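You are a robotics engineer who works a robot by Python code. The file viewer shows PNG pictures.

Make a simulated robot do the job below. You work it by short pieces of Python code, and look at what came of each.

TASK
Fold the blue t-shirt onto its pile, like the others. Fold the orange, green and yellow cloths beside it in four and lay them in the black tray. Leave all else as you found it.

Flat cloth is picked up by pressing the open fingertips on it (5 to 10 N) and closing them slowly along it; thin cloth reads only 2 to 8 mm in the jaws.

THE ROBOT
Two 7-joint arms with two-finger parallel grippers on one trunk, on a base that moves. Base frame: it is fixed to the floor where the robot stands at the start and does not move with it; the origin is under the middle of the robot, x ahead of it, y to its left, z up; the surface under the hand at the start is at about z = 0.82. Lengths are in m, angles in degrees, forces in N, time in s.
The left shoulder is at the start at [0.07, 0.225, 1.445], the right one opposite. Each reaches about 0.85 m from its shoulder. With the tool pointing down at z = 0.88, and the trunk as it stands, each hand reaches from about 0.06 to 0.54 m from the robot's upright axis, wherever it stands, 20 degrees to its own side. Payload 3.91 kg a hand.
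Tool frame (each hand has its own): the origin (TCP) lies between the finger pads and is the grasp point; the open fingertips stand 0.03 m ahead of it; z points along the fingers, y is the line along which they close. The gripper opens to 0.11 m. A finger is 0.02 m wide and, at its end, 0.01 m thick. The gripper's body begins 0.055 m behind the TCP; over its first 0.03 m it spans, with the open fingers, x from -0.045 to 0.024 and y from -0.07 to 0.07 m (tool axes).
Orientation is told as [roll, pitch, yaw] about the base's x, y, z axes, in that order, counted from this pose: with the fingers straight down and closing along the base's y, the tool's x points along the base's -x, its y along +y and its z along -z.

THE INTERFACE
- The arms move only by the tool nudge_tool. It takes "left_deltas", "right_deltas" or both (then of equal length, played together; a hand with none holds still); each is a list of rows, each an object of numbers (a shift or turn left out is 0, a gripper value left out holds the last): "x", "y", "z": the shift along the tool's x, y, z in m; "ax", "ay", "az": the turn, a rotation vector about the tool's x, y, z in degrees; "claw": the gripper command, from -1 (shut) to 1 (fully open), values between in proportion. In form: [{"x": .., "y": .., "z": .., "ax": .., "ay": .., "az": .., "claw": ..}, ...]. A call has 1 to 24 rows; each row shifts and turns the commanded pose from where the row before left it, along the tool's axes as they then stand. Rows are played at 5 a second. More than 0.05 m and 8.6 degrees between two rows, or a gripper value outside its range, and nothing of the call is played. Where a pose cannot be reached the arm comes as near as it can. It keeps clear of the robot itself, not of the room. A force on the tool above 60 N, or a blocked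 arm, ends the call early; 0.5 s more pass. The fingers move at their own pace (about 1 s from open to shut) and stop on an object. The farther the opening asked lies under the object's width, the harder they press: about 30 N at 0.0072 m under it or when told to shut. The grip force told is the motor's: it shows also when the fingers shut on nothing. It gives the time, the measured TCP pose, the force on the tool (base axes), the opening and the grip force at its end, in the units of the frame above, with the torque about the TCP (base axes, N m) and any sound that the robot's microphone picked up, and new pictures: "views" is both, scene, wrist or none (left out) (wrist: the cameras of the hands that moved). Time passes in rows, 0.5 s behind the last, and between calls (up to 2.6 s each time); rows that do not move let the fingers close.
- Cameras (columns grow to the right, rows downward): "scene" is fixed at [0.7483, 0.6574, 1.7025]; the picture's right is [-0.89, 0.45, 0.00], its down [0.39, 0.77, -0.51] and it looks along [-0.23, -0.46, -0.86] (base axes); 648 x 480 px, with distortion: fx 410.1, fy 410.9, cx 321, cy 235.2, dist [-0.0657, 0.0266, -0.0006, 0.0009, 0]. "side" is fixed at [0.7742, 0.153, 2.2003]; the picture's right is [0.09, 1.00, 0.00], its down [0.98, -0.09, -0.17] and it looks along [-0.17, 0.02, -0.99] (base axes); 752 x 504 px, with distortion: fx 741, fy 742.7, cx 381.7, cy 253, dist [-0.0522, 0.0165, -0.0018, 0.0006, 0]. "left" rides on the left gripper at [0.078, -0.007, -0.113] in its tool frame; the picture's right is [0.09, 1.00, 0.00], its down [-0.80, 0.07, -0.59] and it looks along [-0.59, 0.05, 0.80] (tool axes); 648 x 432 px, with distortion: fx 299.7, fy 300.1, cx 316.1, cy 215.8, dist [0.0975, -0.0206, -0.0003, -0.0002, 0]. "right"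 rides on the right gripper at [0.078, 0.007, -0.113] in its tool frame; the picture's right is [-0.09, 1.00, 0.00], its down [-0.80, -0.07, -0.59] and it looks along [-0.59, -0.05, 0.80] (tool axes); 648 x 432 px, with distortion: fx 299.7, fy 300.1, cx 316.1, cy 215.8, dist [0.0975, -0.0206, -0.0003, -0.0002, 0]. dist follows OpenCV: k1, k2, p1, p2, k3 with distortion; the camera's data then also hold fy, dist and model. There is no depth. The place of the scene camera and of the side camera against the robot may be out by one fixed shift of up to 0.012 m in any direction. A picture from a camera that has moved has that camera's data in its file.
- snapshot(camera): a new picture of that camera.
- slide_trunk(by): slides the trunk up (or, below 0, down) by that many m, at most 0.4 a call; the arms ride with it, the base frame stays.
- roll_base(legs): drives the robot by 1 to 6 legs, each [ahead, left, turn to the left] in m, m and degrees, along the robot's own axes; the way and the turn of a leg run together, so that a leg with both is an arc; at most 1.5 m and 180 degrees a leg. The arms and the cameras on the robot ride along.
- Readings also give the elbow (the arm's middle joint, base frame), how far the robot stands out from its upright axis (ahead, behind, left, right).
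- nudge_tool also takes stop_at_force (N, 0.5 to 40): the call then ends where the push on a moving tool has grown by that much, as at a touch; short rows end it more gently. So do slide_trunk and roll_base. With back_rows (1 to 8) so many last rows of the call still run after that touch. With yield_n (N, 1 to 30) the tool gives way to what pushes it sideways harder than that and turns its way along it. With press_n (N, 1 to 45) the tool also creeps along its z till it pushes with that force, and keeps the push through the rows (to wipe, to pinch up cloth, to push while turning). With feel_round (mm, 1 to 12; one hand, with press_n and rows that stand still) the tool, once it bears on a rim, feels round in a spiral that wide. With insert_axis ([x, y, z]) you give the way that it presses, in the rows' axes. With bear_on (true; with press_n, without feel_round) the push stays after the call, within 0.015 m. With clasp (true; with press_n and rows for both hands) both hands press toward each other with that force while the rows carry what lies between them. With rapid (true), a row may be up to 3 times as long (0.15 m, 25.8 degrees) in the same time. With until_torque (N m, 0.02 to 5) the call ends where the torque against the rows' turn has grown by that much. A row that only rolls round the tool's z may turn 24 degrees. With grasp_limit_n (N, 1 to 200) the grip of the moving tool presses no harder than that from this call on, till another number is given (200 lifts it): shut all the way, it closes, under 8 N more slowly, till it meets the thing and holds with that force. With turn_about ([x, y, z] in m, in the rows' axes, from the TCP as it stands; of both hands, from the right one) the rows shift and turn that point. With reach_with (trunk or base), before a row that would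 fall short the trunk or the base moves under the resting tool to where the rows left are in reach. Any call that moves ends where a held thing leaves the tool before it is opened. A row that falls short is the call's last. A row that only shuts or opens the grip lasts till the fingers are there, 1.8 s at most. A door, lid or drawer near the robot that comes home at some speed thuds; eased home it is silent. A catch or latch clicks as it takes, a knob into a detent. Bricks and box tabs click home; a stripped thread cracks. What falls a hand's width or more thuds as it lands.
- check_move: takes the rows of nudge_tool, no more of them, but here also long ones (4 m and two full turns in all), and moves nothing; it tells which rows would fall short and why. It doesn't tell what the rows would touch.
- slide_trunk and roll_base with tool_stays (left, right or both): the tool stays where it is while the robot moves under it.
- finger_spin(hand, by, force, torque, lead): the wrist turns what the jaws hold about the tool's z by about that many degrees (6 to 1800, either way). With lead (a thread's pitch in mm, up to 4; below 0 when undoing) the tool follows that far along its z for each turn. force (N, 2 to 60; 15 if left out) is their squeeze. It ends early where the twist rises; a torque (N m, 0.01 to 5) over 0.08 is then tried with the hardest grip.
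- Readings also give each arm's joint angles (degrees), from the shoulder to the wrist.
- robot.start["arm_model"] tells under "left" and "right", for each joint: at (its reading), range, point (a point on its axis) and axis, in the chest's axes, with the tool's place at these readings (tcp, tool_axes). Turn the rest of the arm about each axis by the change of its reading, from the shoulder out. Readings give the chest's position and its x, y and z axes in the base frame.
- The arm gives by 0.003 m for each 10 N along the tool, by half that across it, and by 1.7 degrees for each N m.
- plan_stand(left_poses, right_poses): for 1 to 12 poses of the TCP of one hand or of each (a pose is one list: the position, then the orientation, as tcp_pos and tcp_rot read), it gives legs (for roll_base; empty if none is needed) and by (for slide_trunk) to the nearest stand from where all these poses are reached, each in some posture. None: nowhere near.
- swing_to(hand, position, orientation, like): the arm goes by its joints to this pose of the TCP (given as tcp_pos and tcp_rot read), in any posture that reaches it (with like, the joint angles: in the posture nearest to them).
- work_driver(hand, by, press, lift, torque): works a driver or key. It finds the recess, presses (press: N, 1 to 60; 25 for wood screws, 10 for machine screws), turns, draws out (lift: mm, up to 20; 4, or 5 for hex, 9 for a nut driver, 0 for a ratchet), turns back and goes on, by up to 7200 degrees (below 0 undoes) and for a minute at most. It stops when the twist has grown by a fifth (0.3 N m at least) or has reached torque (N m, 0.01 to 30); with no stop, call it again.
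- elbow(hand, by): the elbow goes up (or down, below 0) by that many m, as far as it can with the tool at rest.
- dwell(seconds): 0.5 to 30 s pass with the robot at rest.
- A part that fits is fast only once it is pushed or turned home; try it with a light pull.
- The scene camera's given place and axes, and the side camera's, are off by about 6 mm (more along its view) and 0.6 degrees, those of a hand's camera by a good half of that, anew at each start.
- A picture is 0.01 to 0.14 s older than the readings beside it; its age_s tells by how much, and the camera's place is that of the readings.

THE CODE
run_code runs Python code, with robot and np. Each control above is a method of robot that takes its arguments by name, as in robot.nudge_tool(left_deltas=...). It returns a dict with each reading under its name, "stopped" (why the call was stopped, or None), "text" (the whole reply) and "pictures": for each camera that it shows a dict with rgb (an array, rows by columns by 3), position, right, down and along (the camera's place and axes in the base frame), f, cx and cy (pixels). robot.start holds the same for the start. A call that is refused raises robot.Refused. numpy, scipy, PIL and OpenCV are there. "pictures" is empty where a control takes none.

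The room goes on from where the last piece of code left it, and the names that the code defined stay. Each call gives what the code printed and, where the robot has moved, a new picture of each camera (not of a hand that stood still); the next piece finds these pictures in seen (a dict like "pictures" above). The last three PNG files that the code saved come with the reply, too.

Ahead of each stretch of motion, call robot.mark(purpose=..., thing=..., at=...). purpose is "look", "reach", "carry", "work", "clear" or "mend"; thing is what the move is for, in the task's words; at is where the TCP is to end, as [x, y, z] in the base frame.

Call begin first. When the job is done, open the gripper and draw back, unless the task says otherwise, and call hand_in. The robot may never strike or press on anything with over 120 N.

Request:
begin()

```text
The code runs in /workdir/runs/start0.
time_s: 0.0
left_tcp_pos: [0.4689, 0.1934, 0.9482]
left_tcp_rot: [0.0, 0.0, -0.1]
left_force: [0.0, 0.0, 0.0]
left_torque: [0.0, 0.0, 0.0]
left_finger_gap: 0.11
left_finger_force: 0.1
left_joint angles: [3.2, -0.1, -5.9, 88.9, 6.2, -92.0, -0.4]
left_elbow: [0.107, 0.222, 1.147]
right_tcp_pos: [0.4285, -0.1139, 1.0171]
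right_tcp_rot: [0.0, 0.1, 0.0]
right_force: [0.0, 0.0, 0.0]
right_torque: [0.0, 0.0, 0.0]
right_finger_gap: 0.11
right_finger_force: 0.0
right_joint angles: [-1.1, -5.0, -9.8, 103.2, -21.8, -103.9, 31.0]
right_elbow: [0.084, -0.196, 1.146]
trunk travel left (down, up): [-0.94, 0.0]
robot x, y, heading: [-0.0026, 0.0017, 0.1]
stands out: [0.51, 0.26, 0.28, 0.28]
chest position: [0.0044, 0.0004, 1.4448]
chest axes: [[1.0, 0.0, -0.003], [0.0, 1.0, -0.0003], [0.003, 0.0003, 1.0]]
at 0 s; pictures: scene, right, left, side
```

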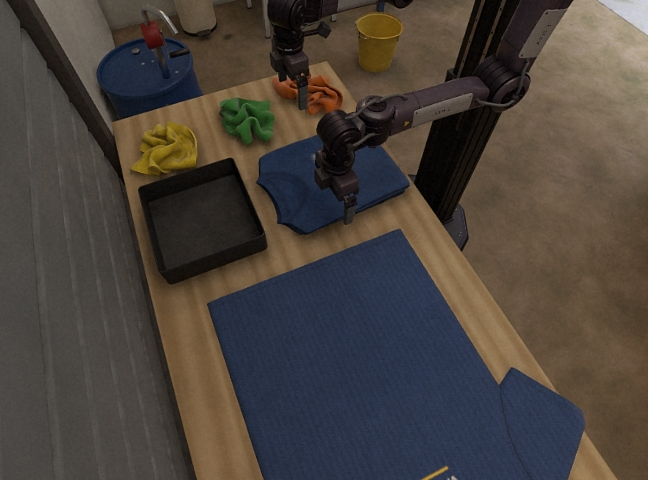

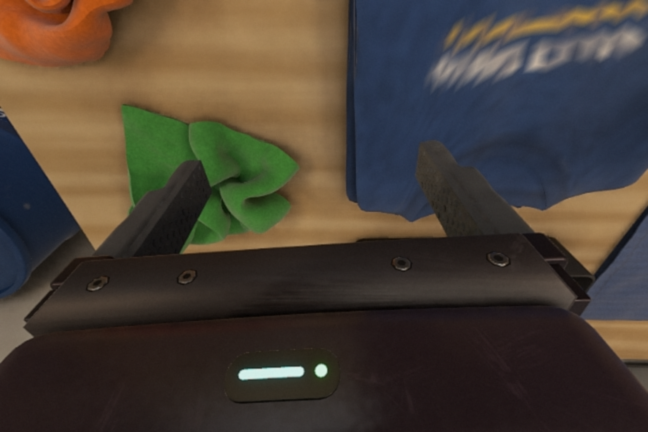

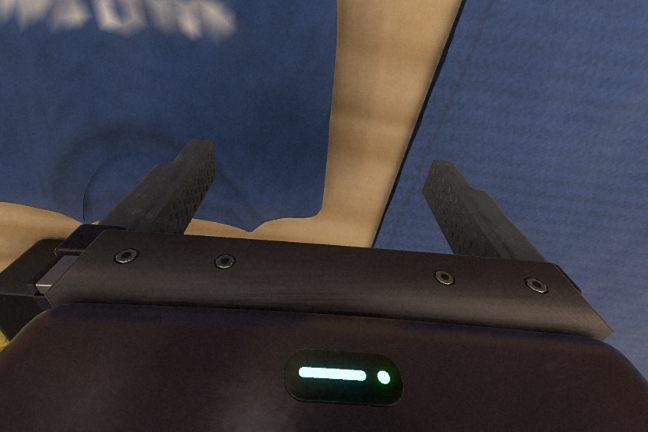

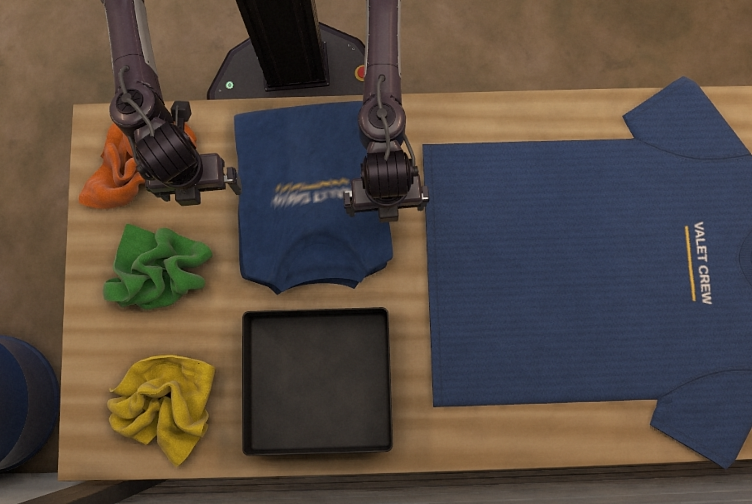

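```python
import numpy as np, cv2, os
from PIL import Image
print(robot.start.keys())
for k,v in robot.start['pictures'].items():
    print(k, {a:(b if a!='rgb' else b.shape) for a,b in v.items()})
print(robot.start['arm_model'])
P=robot.start['pictures']
def save(rgb,name,s=2,box=None):
    im=Image.fromarray(rgb)
    if box: im=im.crop(box)
    im=im.resize((int(im.width*s),int(im.height*s)),Image.LANCZOS)
    im.save(name)
save(P['side']['rgb'],'side0.png',2)
save(P['scene']['rgb'],'scene0.png',2)
print(os.getcwd())
```

```text
dict_keys(['stopped', 'text', 'time_s', 'left_tcp_pos', 'left_tcp_rot', 'left_force', 'left_torque', 'left_finger_gap', 'left_finger_force', 'left_joint angles', 'left_elbow', 'right_tcp_pos', 'right_tcp_rot', 'right_force', 'right_torque', 'right_finger_gap', 'right_finger_force', 'right_joint angles', 'right_elbow', 'trunk travel left (down, up)', 'robot x, y, heading', 'stands out', 'chest position', 'chest axes', 'pictures', 'arm_model'])
scene {'position': array([0.7483, 0.6574, 1.7025]), 'right': array([-0.8921,  0.4518,  0.    ]), 'down': array([ 0.3878,  0.7658, -0.513 ]), 'along': array([-0.2318, -0.4576, -0.8584]), 'f': 410.1, 'cx': 321.0, 'cy': 235.2, 'fy': 410.9, 'dist': array([-0.0657,  0.0266, -0.0006,  0.0009,  0.    ]), 'model': 'radial', 'age_s': 0.103, 'rgb': (480, 648, 3)}
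right {'position': array([ 0.3511, -0.1073,  1.1306]), 'right': array([8.870e-02, 9.961e-01, 1.000e-04]), 'down': array([ 0.8012, -0.0713,  0.594 ]), 'along': array([ 0.5918, -0.0526, -0.8044]), 'f': 299.7, 'cx': 316.1, 'cy': 215.8, 'fy': 300.1, 'dist': array([ 0.0975, -0.0206, -0.0003, -0.0002,  0.    ]), 'model': 'radial', 'age_s': 0.082, 'rgb': (432, 648, 3)}
left {'position': array([0.3911, 0.1855, 1.0613]), 'right': array([-0.0859,  0.9963, -0.    ]), 'down': array([0.8009, 0.0691, 0.5949]), 'along': array([ 0.5927,  0.0511, -0.8038]), 'f': 299.7, 'cx': 316.1, 'cy': 215.8, 'fy': 300.1, 'dist': array([ 0.0975, -0.0206, -0.0003, -0.0002,  0.    ]), 'model': 'radial', 'age_s': 0.08, 'rgb': (432, 648, 3)}
side {'position': array([0.7742, 0.153 , 2.2003]), 'right': array([0.0927, 0.9957, 0.    ]), 'down': array([ 0.981 , -0.0914, -0.1709]), 'along': array([-0.1702,  0.0158, -0.9853]), 'f': 741.0, 'cx': 381.7, 'cy': 253.0, 'fy': 742.7, 'dist': array([-0.0522,  0.0165, -0.0018,  0.0006,  0.    ]), 'model': 'radial', 'age_s': 0.083, 'rgb': (504, 752, 3)}
{'left': {'at': [3.19, -0.12, -5.93, 88.91, 6.21, -91.97, -0.38], 'range': [[-66.0, 170.0], [-23.0, 147.0], [-147.0, 147.0], [2.0, 144.0], [-84.0, 84.0], [-115.0, 115.0], [-172.0, 172.0]], 'point': [[0.0657, 0.1546, 0.0004], [0.0657, 0.2246, 0.0005], [0.071, 0.2244, -0.0894], [0.1032, 0.222, -0.2979], [0.3872, 0.1925, -0.3065], [0.4621, 0.1929, -0.3036], [0.4624, 0.1929, -0.3586]], 'axis': [[0.0, -1.0, -0.0003], [0.9983, 0.0, 0.0587], [-0.0587, 0.0019, 0.9983], [-0.1033, -0.9946, -0.0042], [-0.0399, -0.0001, 0.9992], [0.0048, -1.0, 0.0001], [-0.0055, 0.0001, 1.0]], 'slides': [False, False, False, False, False, False, False], 'tcp': [0.4632, 0.1929, -0.4935], 'tool_axes': [[-1.0, 0.0018, -0.0055], [0.0018, 1.0, -0.0001], [0.0055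, -0.0001, -1.0]]}, 'right': {'at': [-1.09, -4.96, -9.84, 103.22, -21.77, -103.88, 30.98], 'range': [[-66.0, 170.0], [-23.0, 147.0], [-147.0, 147.0], [2.0, 144.0], [-84.0, 84.0], [-115.0, 115.0], [-172.0, 172.0]], 'point': [[0.0657, -0.1554, 0.0003], [0.0657, -0.2254, 0.0003], [0.0643, -0.2176, -0.0893], [0.0806, -0.196, -0.2985], [0.3593, -0.1519, -0.2533], [0.4216, -0.1145, -0.235], [0.4218, -0.1145, -0.29]], 'axis': [[0.0, -1.0, -0.0003], [-0.9999, 0.0, 0.016], [-0.0159, 0.0867, -0.9961], [0.1695, -0.9816, -0.0881], [0.2099, 0.1233, -0.9699], [0.5145, -0.8575, 0.0023], [0.0043, -0.0001, -1.0]], 'slides': [False, False, False, False, False, False, False], 'tcp': [0.4224, -0.1145, -0.425], 'tool_axes': [[-1.0, 0.0003, -0.0043], [0.0003, 1.0, -0.0001], [0.0043, -0.0001, -1.0]]}}
/workdir/runs/start0
at 0 s; pictures: side0.png, scene0.png
```

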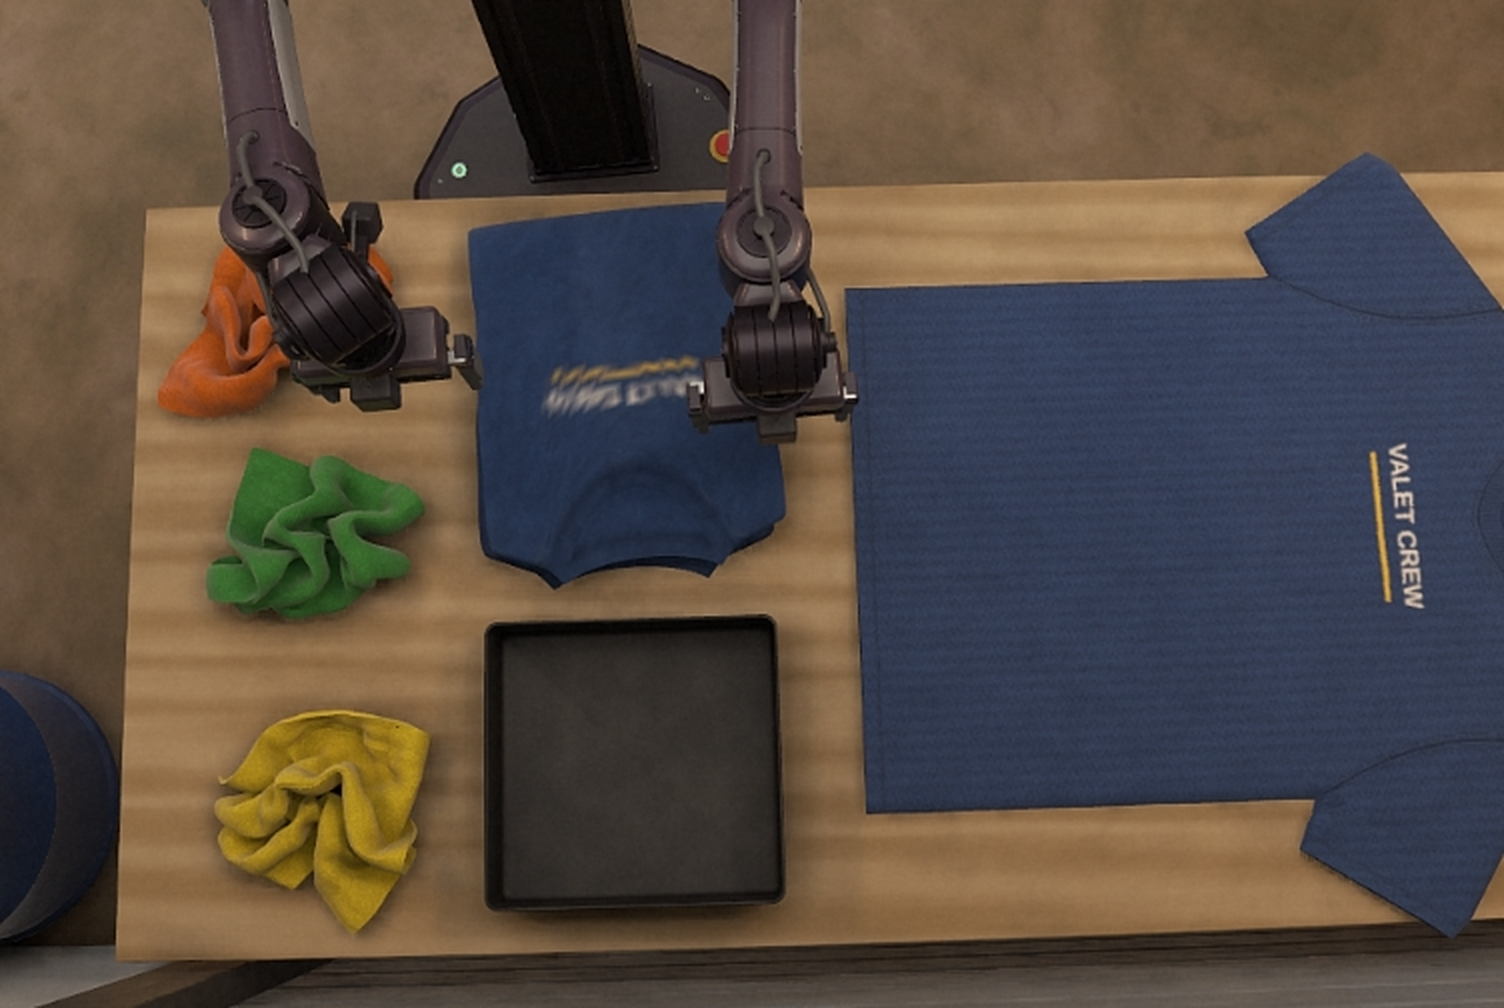

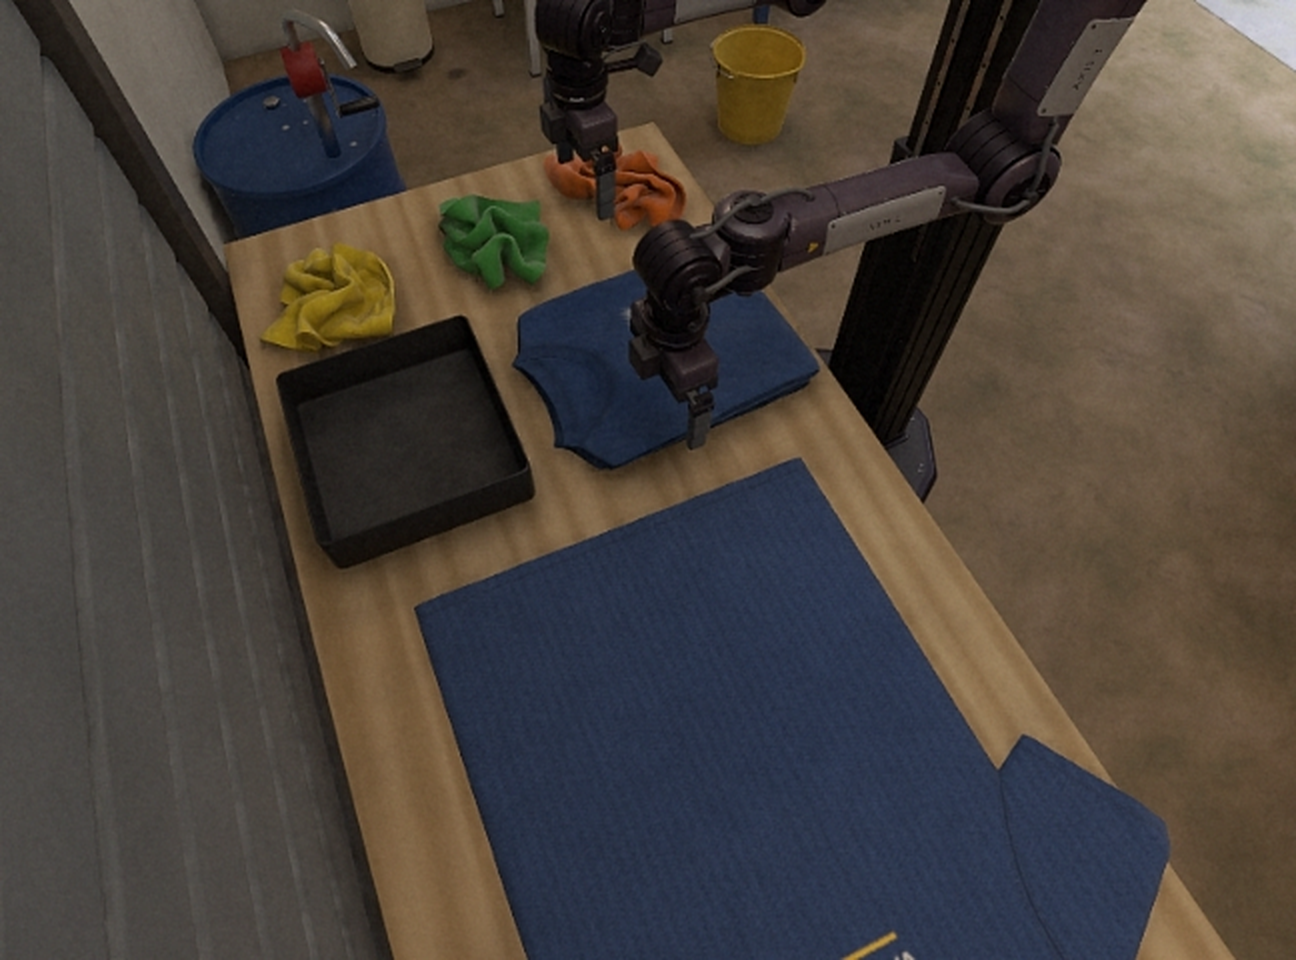

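```python
from scipy.spatial.transform import Rotation as Rot
def Kd(c):
    return np.array([[c['f'],0,c['cx']],[0,c.get('fy',c['f']),c['cy']],[0,0,1.]]), np.array(c.get('dist',np.zeros(5)),float)
def Rc(c): return np.array([c['right'],c['down'],c['along']],float)
def ray(c,u,v):
    K,d=Kd(c); p=cv2.undistortPointsIter(np.array([[[u,v]]],float),K,d,None,None,(3,50,1e-9))[0,0]
    r=Rc(c).T@np.array([p[0],p[1],1.]); return r/np.linalg.norm(r)
def unp(c,u,v,z=0.82):
    r=ray(c,u,v); o=np.array(c['position'],float); return o+r*(z-o[2])/r[2]
def proj(c,X):
    X=np.array(X,float).reshape(-1,3); K,d=Kd(c)
    Y=(X-c['position'])@Rc(c).T
    x=Y[:,0]/Y[:,2]; y=Y[:,1]/Y[:,2]; r2=x*x+y*y
    k=1+d[0]*r2+d[1]*r2*r2+d[4]*r2**3
    xd=x*k+2*d[2]*x*y+d[3]*(r2+2*x*x); yd=y*k+d[2]*(r2+2*y*y)+2*d[3]*x*y
    uv=np.stack([K[0,0]*xd+K[0,2],K[1,1]*yd+K[1,2]],1)
    uv[(Y[:,2]<=0.01)|(r2>3.0)]=-1e4
    return uv
def tri(obs):
    A=np.zeros((3,3));b=np.zeros(3)
    for c,u,v in obs:
        r=ray(c,u,v);M=np.eye(3)-np.outer(r,r);A+=M;b+=M@c['position']
    X=np.linalg.solve(A,b)
    return X,[float(np.linalg.norm(np.cross(X-c['position'],ray(c,u,v)))) for c,u,v in obs]
def ortho(c,name=None,z=0.82,xr=(0.15,1.05),yr=(-0.5,1.2),s=900,grid=0.1,gain=1.3,pts=None):
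    # picture: right = +y, down = +x (like the side camera)
    W=int((yr[1]-yr[0])*s);H=int((xr[1]-xr[0])*s)
    yy,xx=np.meshgrid(yr[0]+np.arange(W)/s,xr[0]+np.arange(H)/s)
    uv=proj(c,np.stack([xx.ravel(),yy.ravel(),np.full(xx.size,z)],1)).astype(np.float32)
    im=cv2.remap(c['rgb'],uv[:,0].reshape(H,W),uv[:,1].reshape(H,W),cv2.INTER_CUBIC)
    im=np.clip(im.astype(float)*gain,0,255).astype(np.uint8)
    if grid:
        ov=im.copy()
        for x in np.arange(np.ceil(xr[0]/grid-1e-6)*grid,xr[1],grid):
            r=int(round((x-xr[0])*s));cv2.line(ov,(0,r),(W,r),(255,255,255),1)
        for y in np.arange(np.ceil(yr[0]/grid-1e-6)*grid,yr[1],grid):
            r=int(round((y-yr[0])*s));cv2.line(ov,(r,0),(r,H),(255,255,255),1)
        im=cv2.addWeighted(im,0.75,ov,0.25,0)
        for x in np.arange(np.ceil(xr[0]/grid-1e-6)*grid,xr[1],grid):
            r=int(round((x-xr[0])*s));cv2.putText(im,'%.2f'%x,(2,r-2),0,0.45,(255,255,255),1,cv2.LINE_AA)
        for y in np.arange(np.ceil(yr[0]/grid-1e-6)*grid,yr[1],grid):
            r=int(round((y-yr[0])*s));cv2.putText(im,'%.2f'%y,(r+2,14),0,0.45,(255,255,255),1,cv2.LINE_AA)
    if pts is not None:
        for p in pts: cv2.circle(im,(int(round((p[1]-yr[0])*s)),int(round((p[0]-xr[0])*s))),4,(255,0,0),-1)
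    if name: Image.fromarray(im).save(name)
    return im
S=P['side'];C=P['scene']
ortho(S,'o_side.png');ortho(C,'o_scene.png')
for n,a,b in [('hem near',(423,144),(400.5,229)),('hem far',(433.5,406),(207.5,303.5)),('table far right',(58.5,480),(112,122)),('table near right',(73.5,104.5),(326.5,61)),('sleeve near lo',(623,116),(512,367.5)),('armpit near',(634,138.5),(500,385)),('tray a',(388,308),(266,236)),('yellow',(178,466),(131,169)),('neck pile',(278,294),(256.5,181)),('neck pile2',(355,288.5),(277.5,222)),('bar',(686,226),(447.5,467.5))]:
    print(n,tri([(S,*a),(C,*b)]),unp(S,*a).round(3),unp(C,*b).round(3))
```

```text
hem near (array([0.33641955, 0.27307426, 0.84587346]), [0.0018169501669746397, 0.0018169501669745112]) [0.33  0.275 0.82 ] [0.322 0.262 0.82 ]
hem far (array([0.82473448, 0.24173796, 0.84020839]), [0.0015801140564008457, 0.0015801140564008283]) [0.827 0.243 0.82 ] [0.825 0.232 0.82 ]
table far right (array([ 0.89771977, -0.44296685,  0.83690709]), [0.00036289453588750315, 0.0003628945358873259]) [ 0.899 -0.45   0.82 ] [ 0.901 -0.464  0.82 ]
table near right (array([ 0.19240871, -0.39771121,  0.83829834]), [0.0011202086469378225, 0.0011202086469376499]) [ 0.183 -0.405  0.82 ] [ 0.182 -0.42   0.82 ]
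sleeve near lo (array([0.31571914, 0.66243011, 0.85241594]), [0.004032383210533271, 0.004032383210533271]) [0.309 0.672 0.82 ] [0.295 0.664 0.82 ]
armpit near (array([0.36033764, 0.67805872, 0.85026362]), [0.005240454627207367, 0.005240454627207287]) [0.356 0.687 0.82 ] [0.341 0.681 0.82 ]
tray a (array([0.64651251, 0.17586232, 0.90169044]), [0.001830113393153202, 0.0018301133931532577]) [0.64  0.177 0.82 ] [0.634 0.127 0.82 ]
yellow (array([ 0.888162  , -0.22312346,  0.84506268]), [0.0017512603190986806, 0.0017512603190988174]) [ 0.892 -0.23   0.82 ] [ 0.89  -0.249  0.82 ]
neck pile (array([ 0.59709292, -0.02167926,  0.85052923]), [0.0021717666192402766, 0.0021717666192403364]) [ 0.595 -0.026  0.82 ] [ 0.589 -0.046  0.82 ]
neck pile2 (array([0.59934981, 0.11993036, 0.84905327]), [0.0026106875994935173, 0.002610687599493803]) [0.598 0.119 0.82 ] [0.592 0.102 0.82 ]
bar (array([0.53796677, 0.75193598, 0.84347005]), [0.0042099213141709715, 0.004209921314170881]) [0.538 0.761 0.82 ] [0.528 0.756 0.82 ]
at 0 s; pictures: o_side.png, o_scene.png
```

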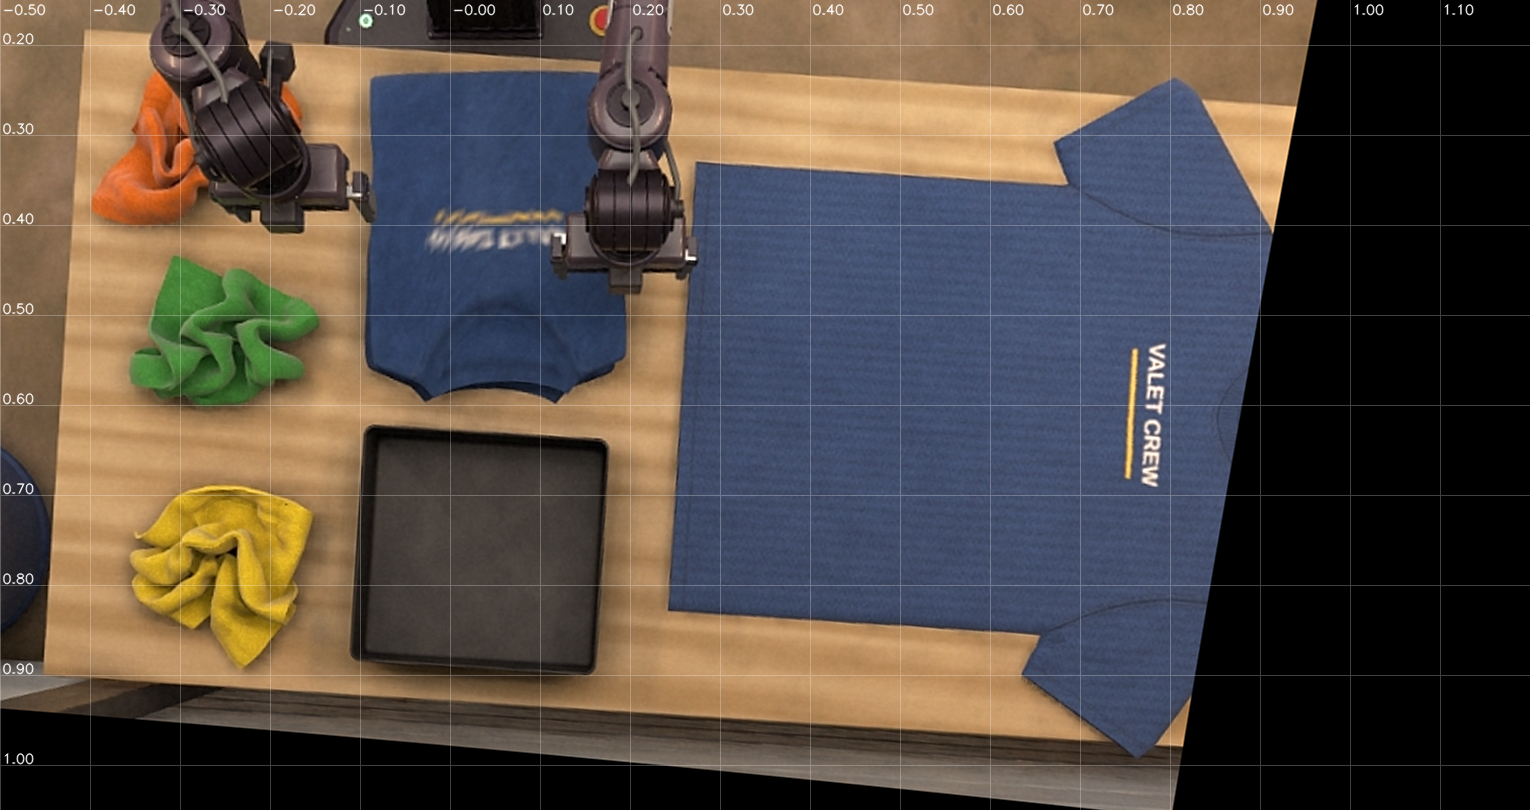

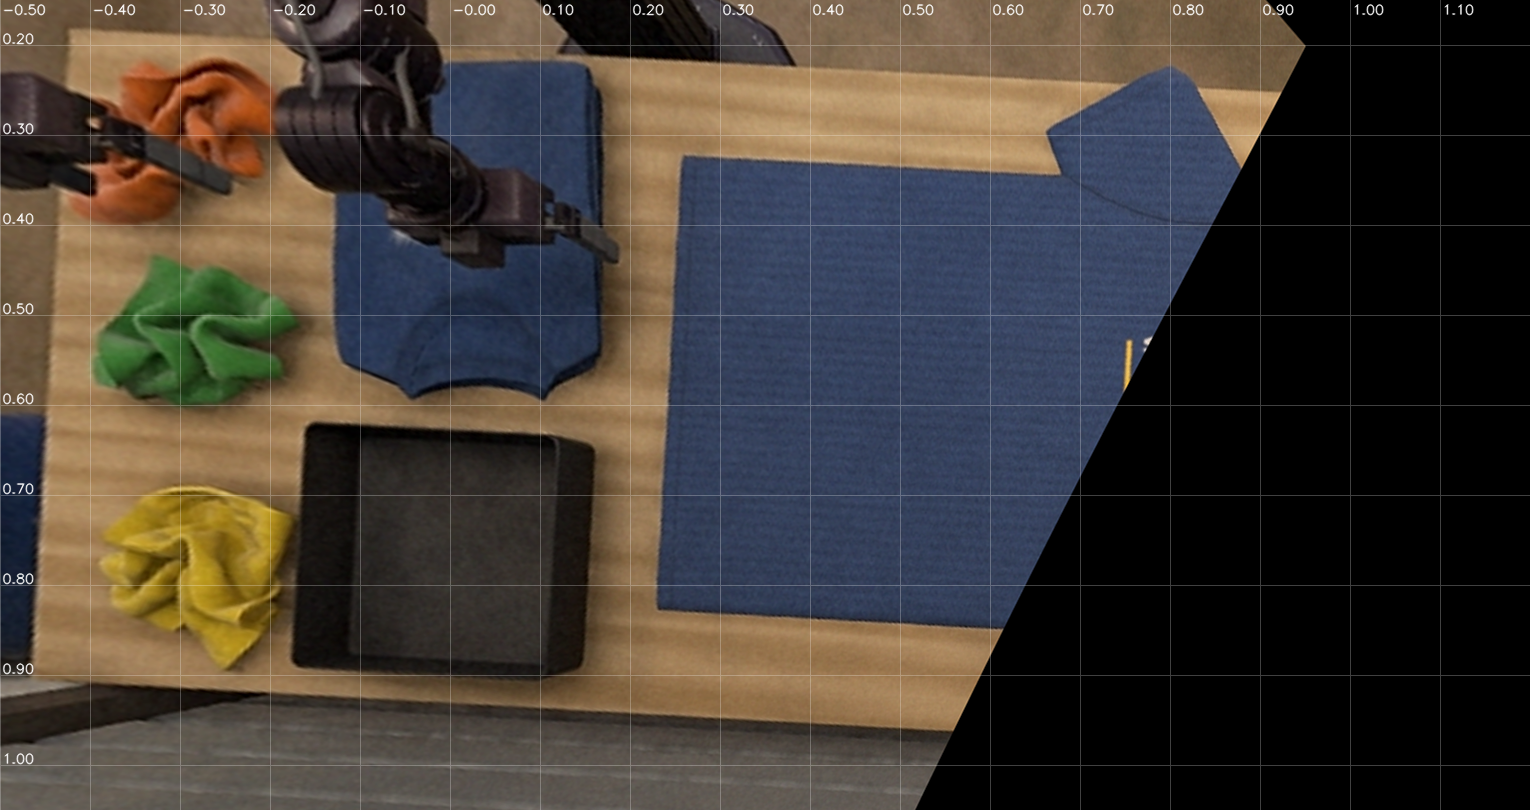

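```python
import time
def br(rgb,g=0.7): return (255*(rgb/255.)**g).astype(np.uint8)
save(br(P['left']['rgb']),'a.png',2.3)
save(br(P['right']['rgb']),'b.png',2.3)
save(br(P['scene']['rgb']),'c.png',5,(230,110,450,270))
```

```text
at 0 s; pictures: a.png, b.png, c.png
```

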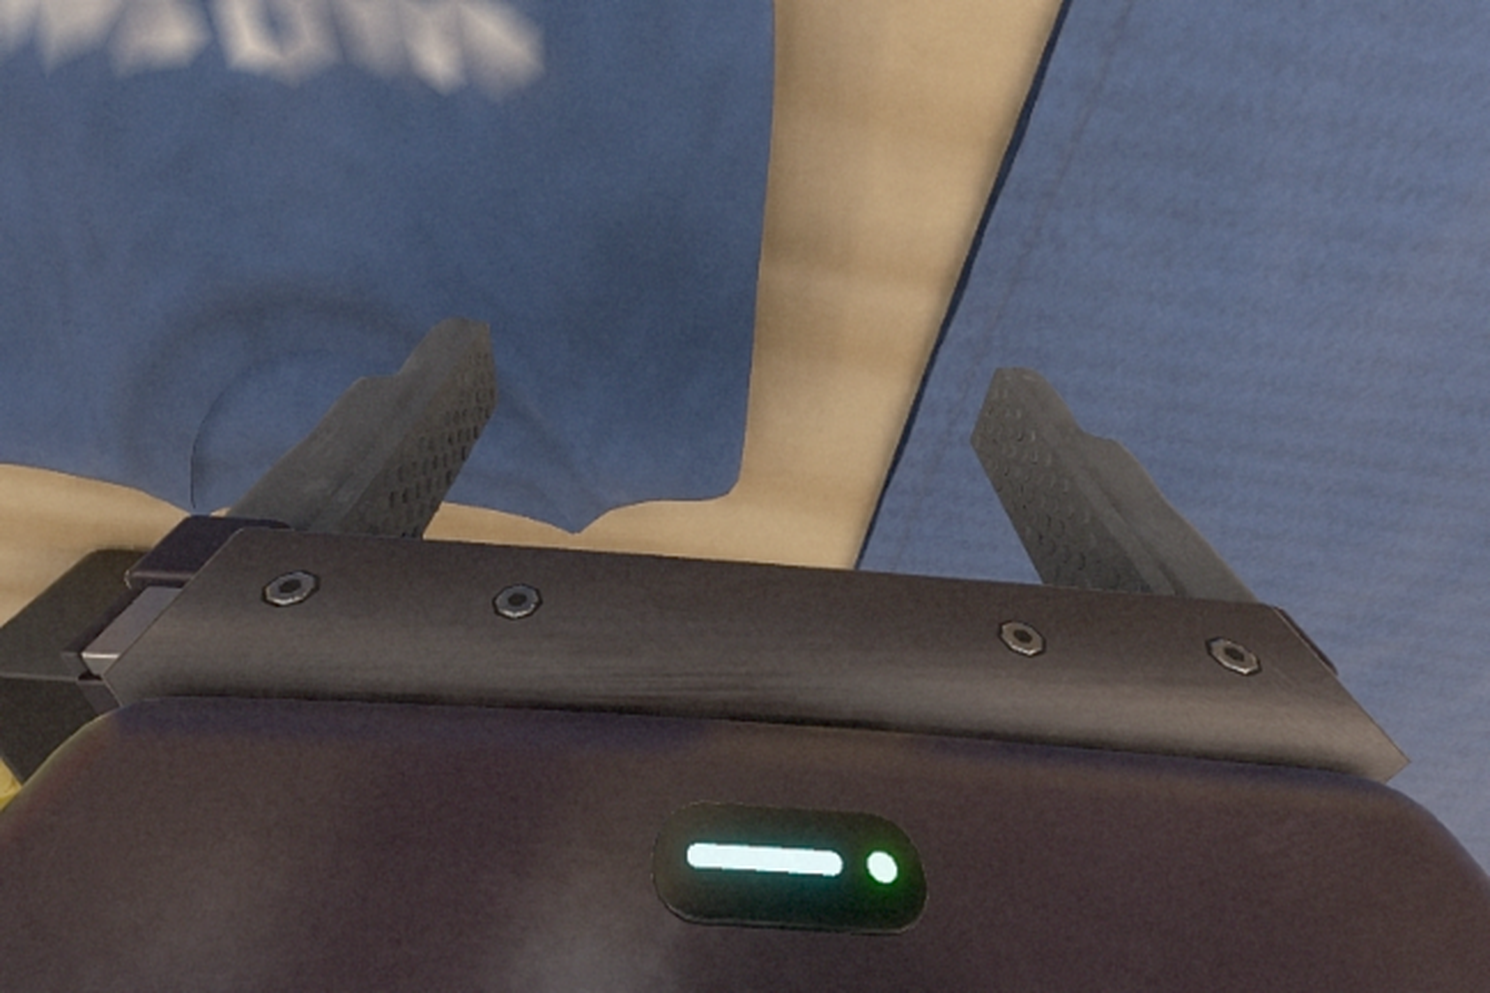

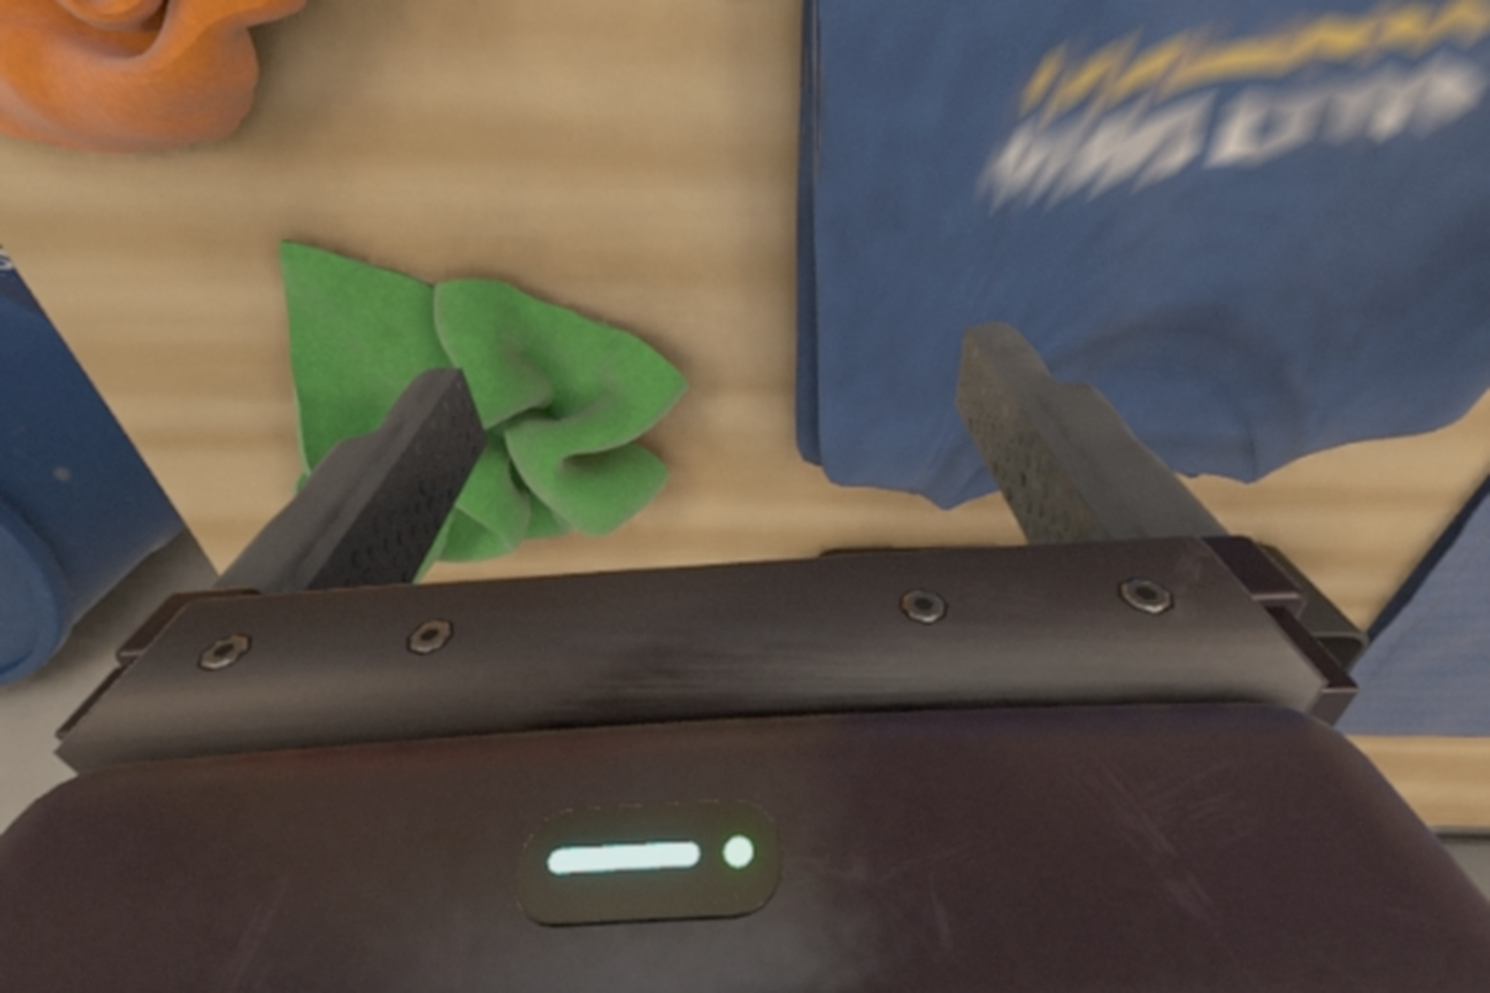

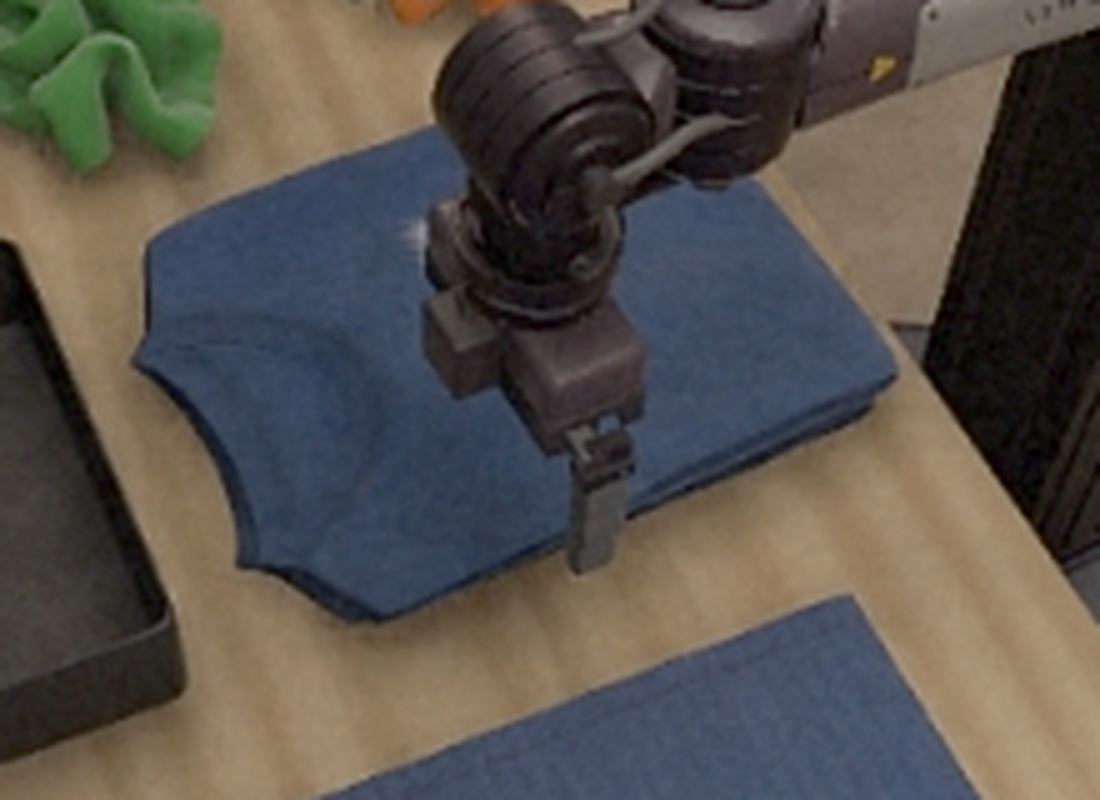

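```python
from scipy.spatial.transform import Slerp
from scipy.optimize import least_squares
R0=np.diag([-1.,1,-1])
def rpy2R(r): return Rot.from_euler('xyz',r,degrees=True).as_matrix()@R0
def R2rpy(R): return Rot.from_matrix(R@R0).as_euler('xyz',degrees=True)
last=robot.start
def pose(h,r=None):
    r=r or last
    return np.array(r[h+'_tcp_pos'],float),rpy2R(r[h+'_tcp_rot'])
def finger_pts(h,r=None):
    r=r or last
    p,R=pose(h,r);g=r[h+'_finger_gap']/2
    out=[]
    for sy in (-1,1):
        out.append([p+R@np.array([x,sy*y,0.03]) for x,y in((-0.01,g),(0.01,g),(0.01,g+0.01),(-0.01,g+0.01))])
    return np.array(out)
def overlay(c,name,box,s,polys):
    im=Image.fromarray(br(c['rgb'])).crop(box);im=np.array(im.resize((int(im.width*s),int(im.height*s)),Image.LANCZOS))
    for pl in polys:
        uv=(proj(c,pl)+0.5-np.array(box[:2]))*s
        cv2.polylines(im,[uv.round().astype(np.int32)],True,(255,0,0),1)
    Image.fromarray(im).save(name)
pl=list(finger_pts('left'))+list(finger_pts('right'))
overlay(C,'a.png',(250,40,420,240),6,pl)
overlay(S,'b.png',(120,130,450,250),4.5,pl)
AM=robot.start['arm_model']
def fk(h,q):
    m=AM[h];R=np.eye(3);t=np.zeros(3);pts=[]
    for i in range(7):
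        a=np.array(m['axis'][i]);a=a/np.linalg.norm(a);c=np.array(m['point'][i])
        pts.append(R@c+t)
        Ri=Rot.from_rotvec(a*np.radians(q[i]-m['at'][i])).as_matrix()
        t=R@(c-Ri@c)+t;R=R@Ri
    return R@np.array(m['tcp'])+t,R@np.array(m['tool_axes']).T,np.array(pts)
for h in('left','right'):
    print(fk(h,AM[h]['at'])[0]+robot.start['chest position'],pose(h)[0])
ortho(P['left'],'c.png',xr=(0.3,1.0),yr=(-0.1,0.6),s=1200)
```

```text
[0.4676 0.1933 0.9513] [0.4689 0.1934 0.9482]
[ 0.4268 -0.1141  1.0198] [ 0.4285 -0.1139  1.0171]
at 0 s; pictures: a.png, b.png, c.png
```

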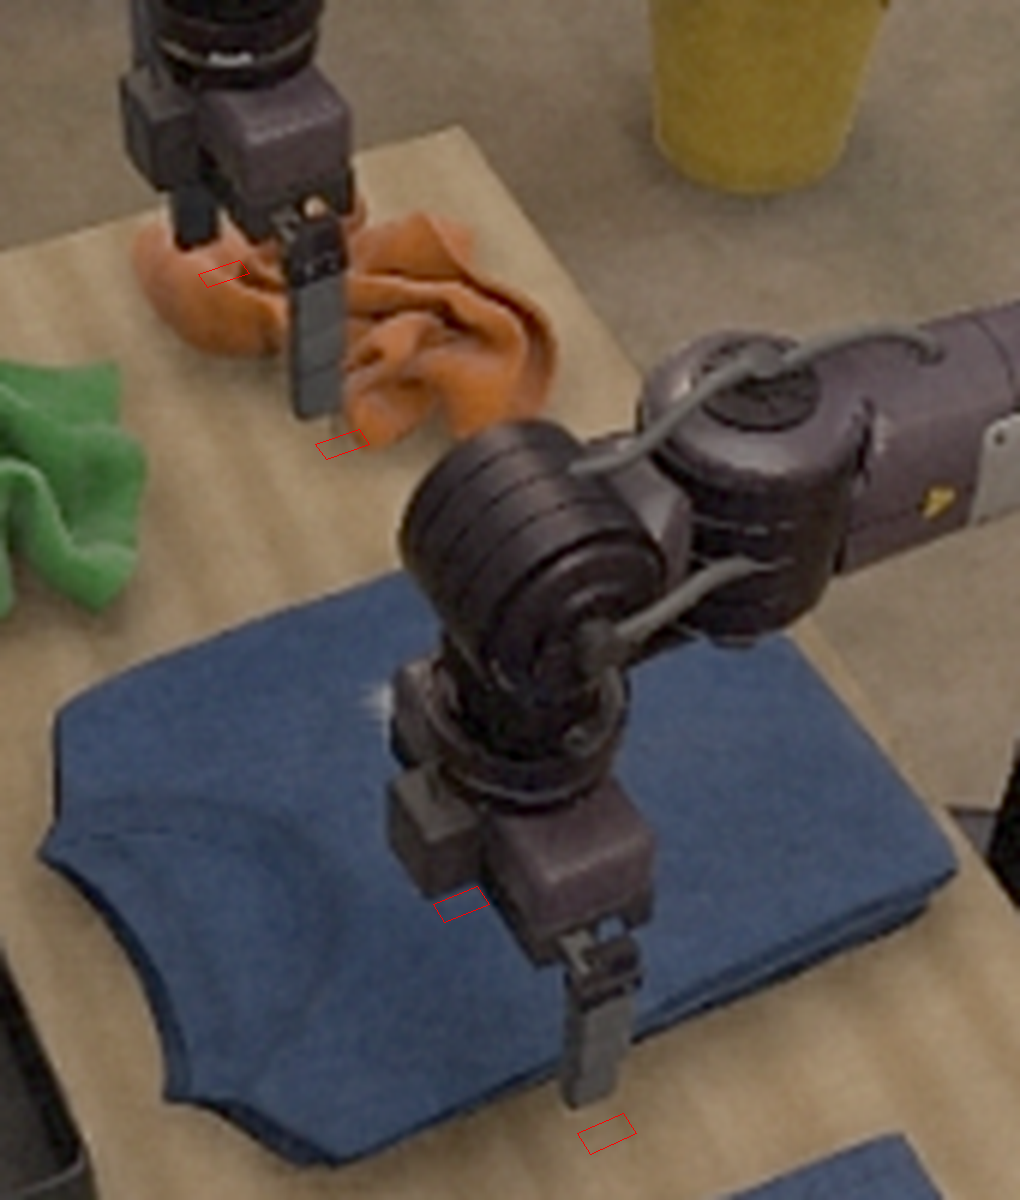

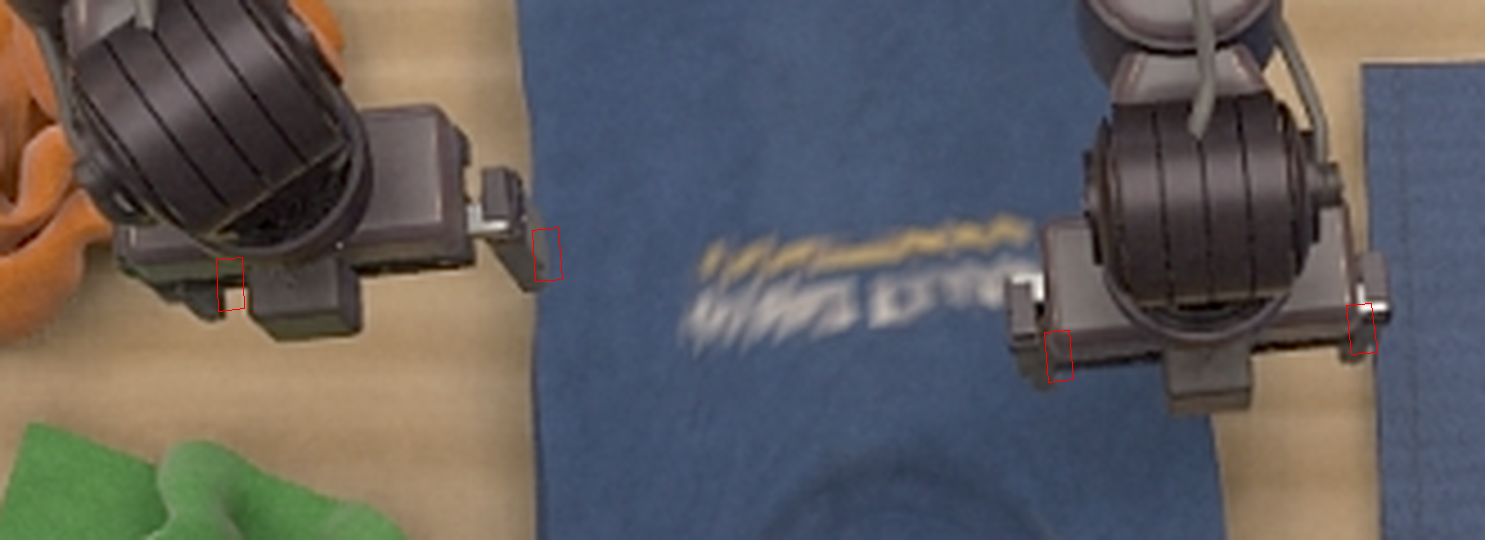

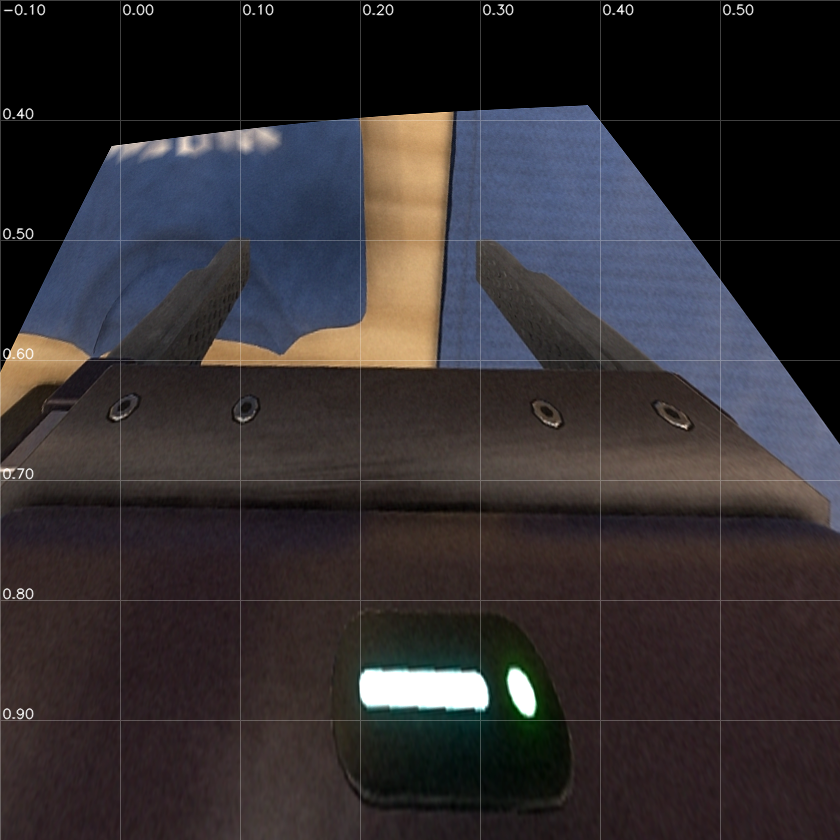

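```python
def adj(c,d,R_tool=None):
    c=dict(c);t=np.array(d[:3]);w=np.array(d[3:6])
    Rm=Rc(c)  # corrections are in the camera's own axes
    c['position']=np.array(c['position'])+Rm.T@t
    Rn=(Rm.T@Rot.from_rotvec(w).as_matrix()).T
    c['right'],c['down'],c['along']=Rn
    return c
fL=finger_pts('left',robot.start);fR=finger_pts('right',robot.start)
sc=lambda X,Y:(X/6+249.5,Y/6+39.5); sd=lambda X,Y:(X/4.5+119.5,Y/4.5+129.5)
known=[('scene',fR[1][3],sc(299,419)),('scene',fR[1][2],sc(342,406)),('scene',fR[0][0],sc(180,250)),('scene',fR[0][1],sc(219,238)),
('scene',fL[1][3],sc(572,1108)),('scene',fL[1][2],sc(616,1090)),
('side',fR[1][3],sd(545,288)),('side',fR[0][0],sd(225,317)),('side',fL[0][0],sd(1056,387)),('side',fL[1][0],sd(1341,362))]
h2=lambda X,Y:(X/2-0.5,Y/2-0.5); h23=lambda X,Y:(X/2.3-0.5,Y/2.3-0.5)
ties=[({'side':h2(846,289),'scene':h2(801,458)},0.825,0.003),({'side':h2(867,813),'scene':h2(415,607)},0.825,0.003),
({'side':h2(117,960),'scene':h2(224,244)},0.82,0.003),({'side':h2(147,209),'scene':h2(653,122)},0.82,0.003),
({'side':h2(1246,232),'scene':h2(1024,735)},0.825,0.003),({'side':h2(1268,277),'scene':h2(1000,770)},0.825,0.003),
({'side':h2(1372,452),'scene':h2(895,935)},0.825,0.003),({'side':h2(356,933),'scene':h2(262,338)},0.825,0.01),
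({'side':h2(556,588),'scene':h2(513,362),'right':h23(946,509),'left':h23(192,514)},0.84,0.02),
({'side':h2(710,577),'scene':h2(555,445),'right':h23(1251,483),'left':h23(579,533)},0.84,0.02),
({'side':h2(253,448),'right':h23(281,240),'scene':sc(119,362)},0.825,0.01)]
names=['side','scene','left','right']
def fitcal(known,ties,P):
    X0=[tri([(P[k],*v) for k,v in t[0].items()])[0] for t in ties]
    def res(x):
        cams={n:adj(P[n],x[6*i:6*i+6]) for i,n in enumerate(names)};r=[]
        for n,X,uv in known: r+=list((proj(cams[n],X)[0]-uv)/0.7)
        for j,(ob,z,sz) in enumerate(ties):
            X=x[24+3*j:27+3*j]
            for n,uv in ob.items(): r+=list((proj(cams[n],X)[0]-uv)/0.8)
            r.append((X[2]-z)/sz)
        for i,n in enumerate(names):
            st,sr=(0.009,0.008) if i<2 else (0.003,0.005)
            r+=list(x[6*i:6*i+3]/st)+list(x[6*i+3:6*i+6]/sr)
        return np.array(r)
    s=least_squares(res,np.r_[np.zeros(24),np.ravel(X0)])
    return s
s=fitcal(known,ties,P)
CAL={n:s.x[6*i:6*i+6] for i,n in enumerate(names)}
for n in names: print(n,(CAL[n][:3]*1000).round(1),np.degrees(CAL[n][3:]).round(2))
print(s.x[24:].reshape(-1,3).round(4)); print(np.abs(s.fun).max(),s.cost)
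def cam(n,src=None):
    c=(src or seen)[n]; return adj(c,CAL[n])
S=cam('side',P);C=cam('scene',P)
ortho(S,'o_side.png',z=0.825,yr=(-0.5,1.0),s=1000)
for n,uv in dict(e1=h2(147,209),e2=h2(1200,178),e3=h2(117,960),e4=h2(1400,922)).items(): print(n,unp(S,*uv))
```

```text
side [-1.5  2.7  2.2] [0.3  0.34 0.02]
scene [ 4.4 16.6  3.4] [0.07 0.21 0.42]
left [-6.2  3.9  2.8] [-0.19 -0.14 -0.04]
right [-1.4  2.1 10.2] [-0.22 -0.3   0.39]
[[ 0.3274  0.2814  0.8242]
 [ 0.8226  0.2489  0.8247]
 [ 0.8923 -0.4413  0.8209]
 [ 0.1789 -0.3969  0.8193]
 [ 0.305   0.6784  0.8249]
 [ 0.3514  0.6938  0.8245]
 [ 0.5345  0.7663  0.8248]
 [ 0.885  -0.2204  0.8286]
 [ 0.5909 -0.0178  0.8354]
 [ 0.5931  0.1301  0.8301]
 [ 0.4312 -0.2977  0.8277]]
3.4070803354051837 30.465809611982877
e1 [ 0.17863302 -0.39681251  0.82      ]
e2 [0.24337868 0.64314532 0.82      ]
e3 [ 0.89219108 -0.44149077  0.82      ]
e4 [0.96882887 0.72383767 0.82      ]
at 0 s; pictures: o_side.png
```

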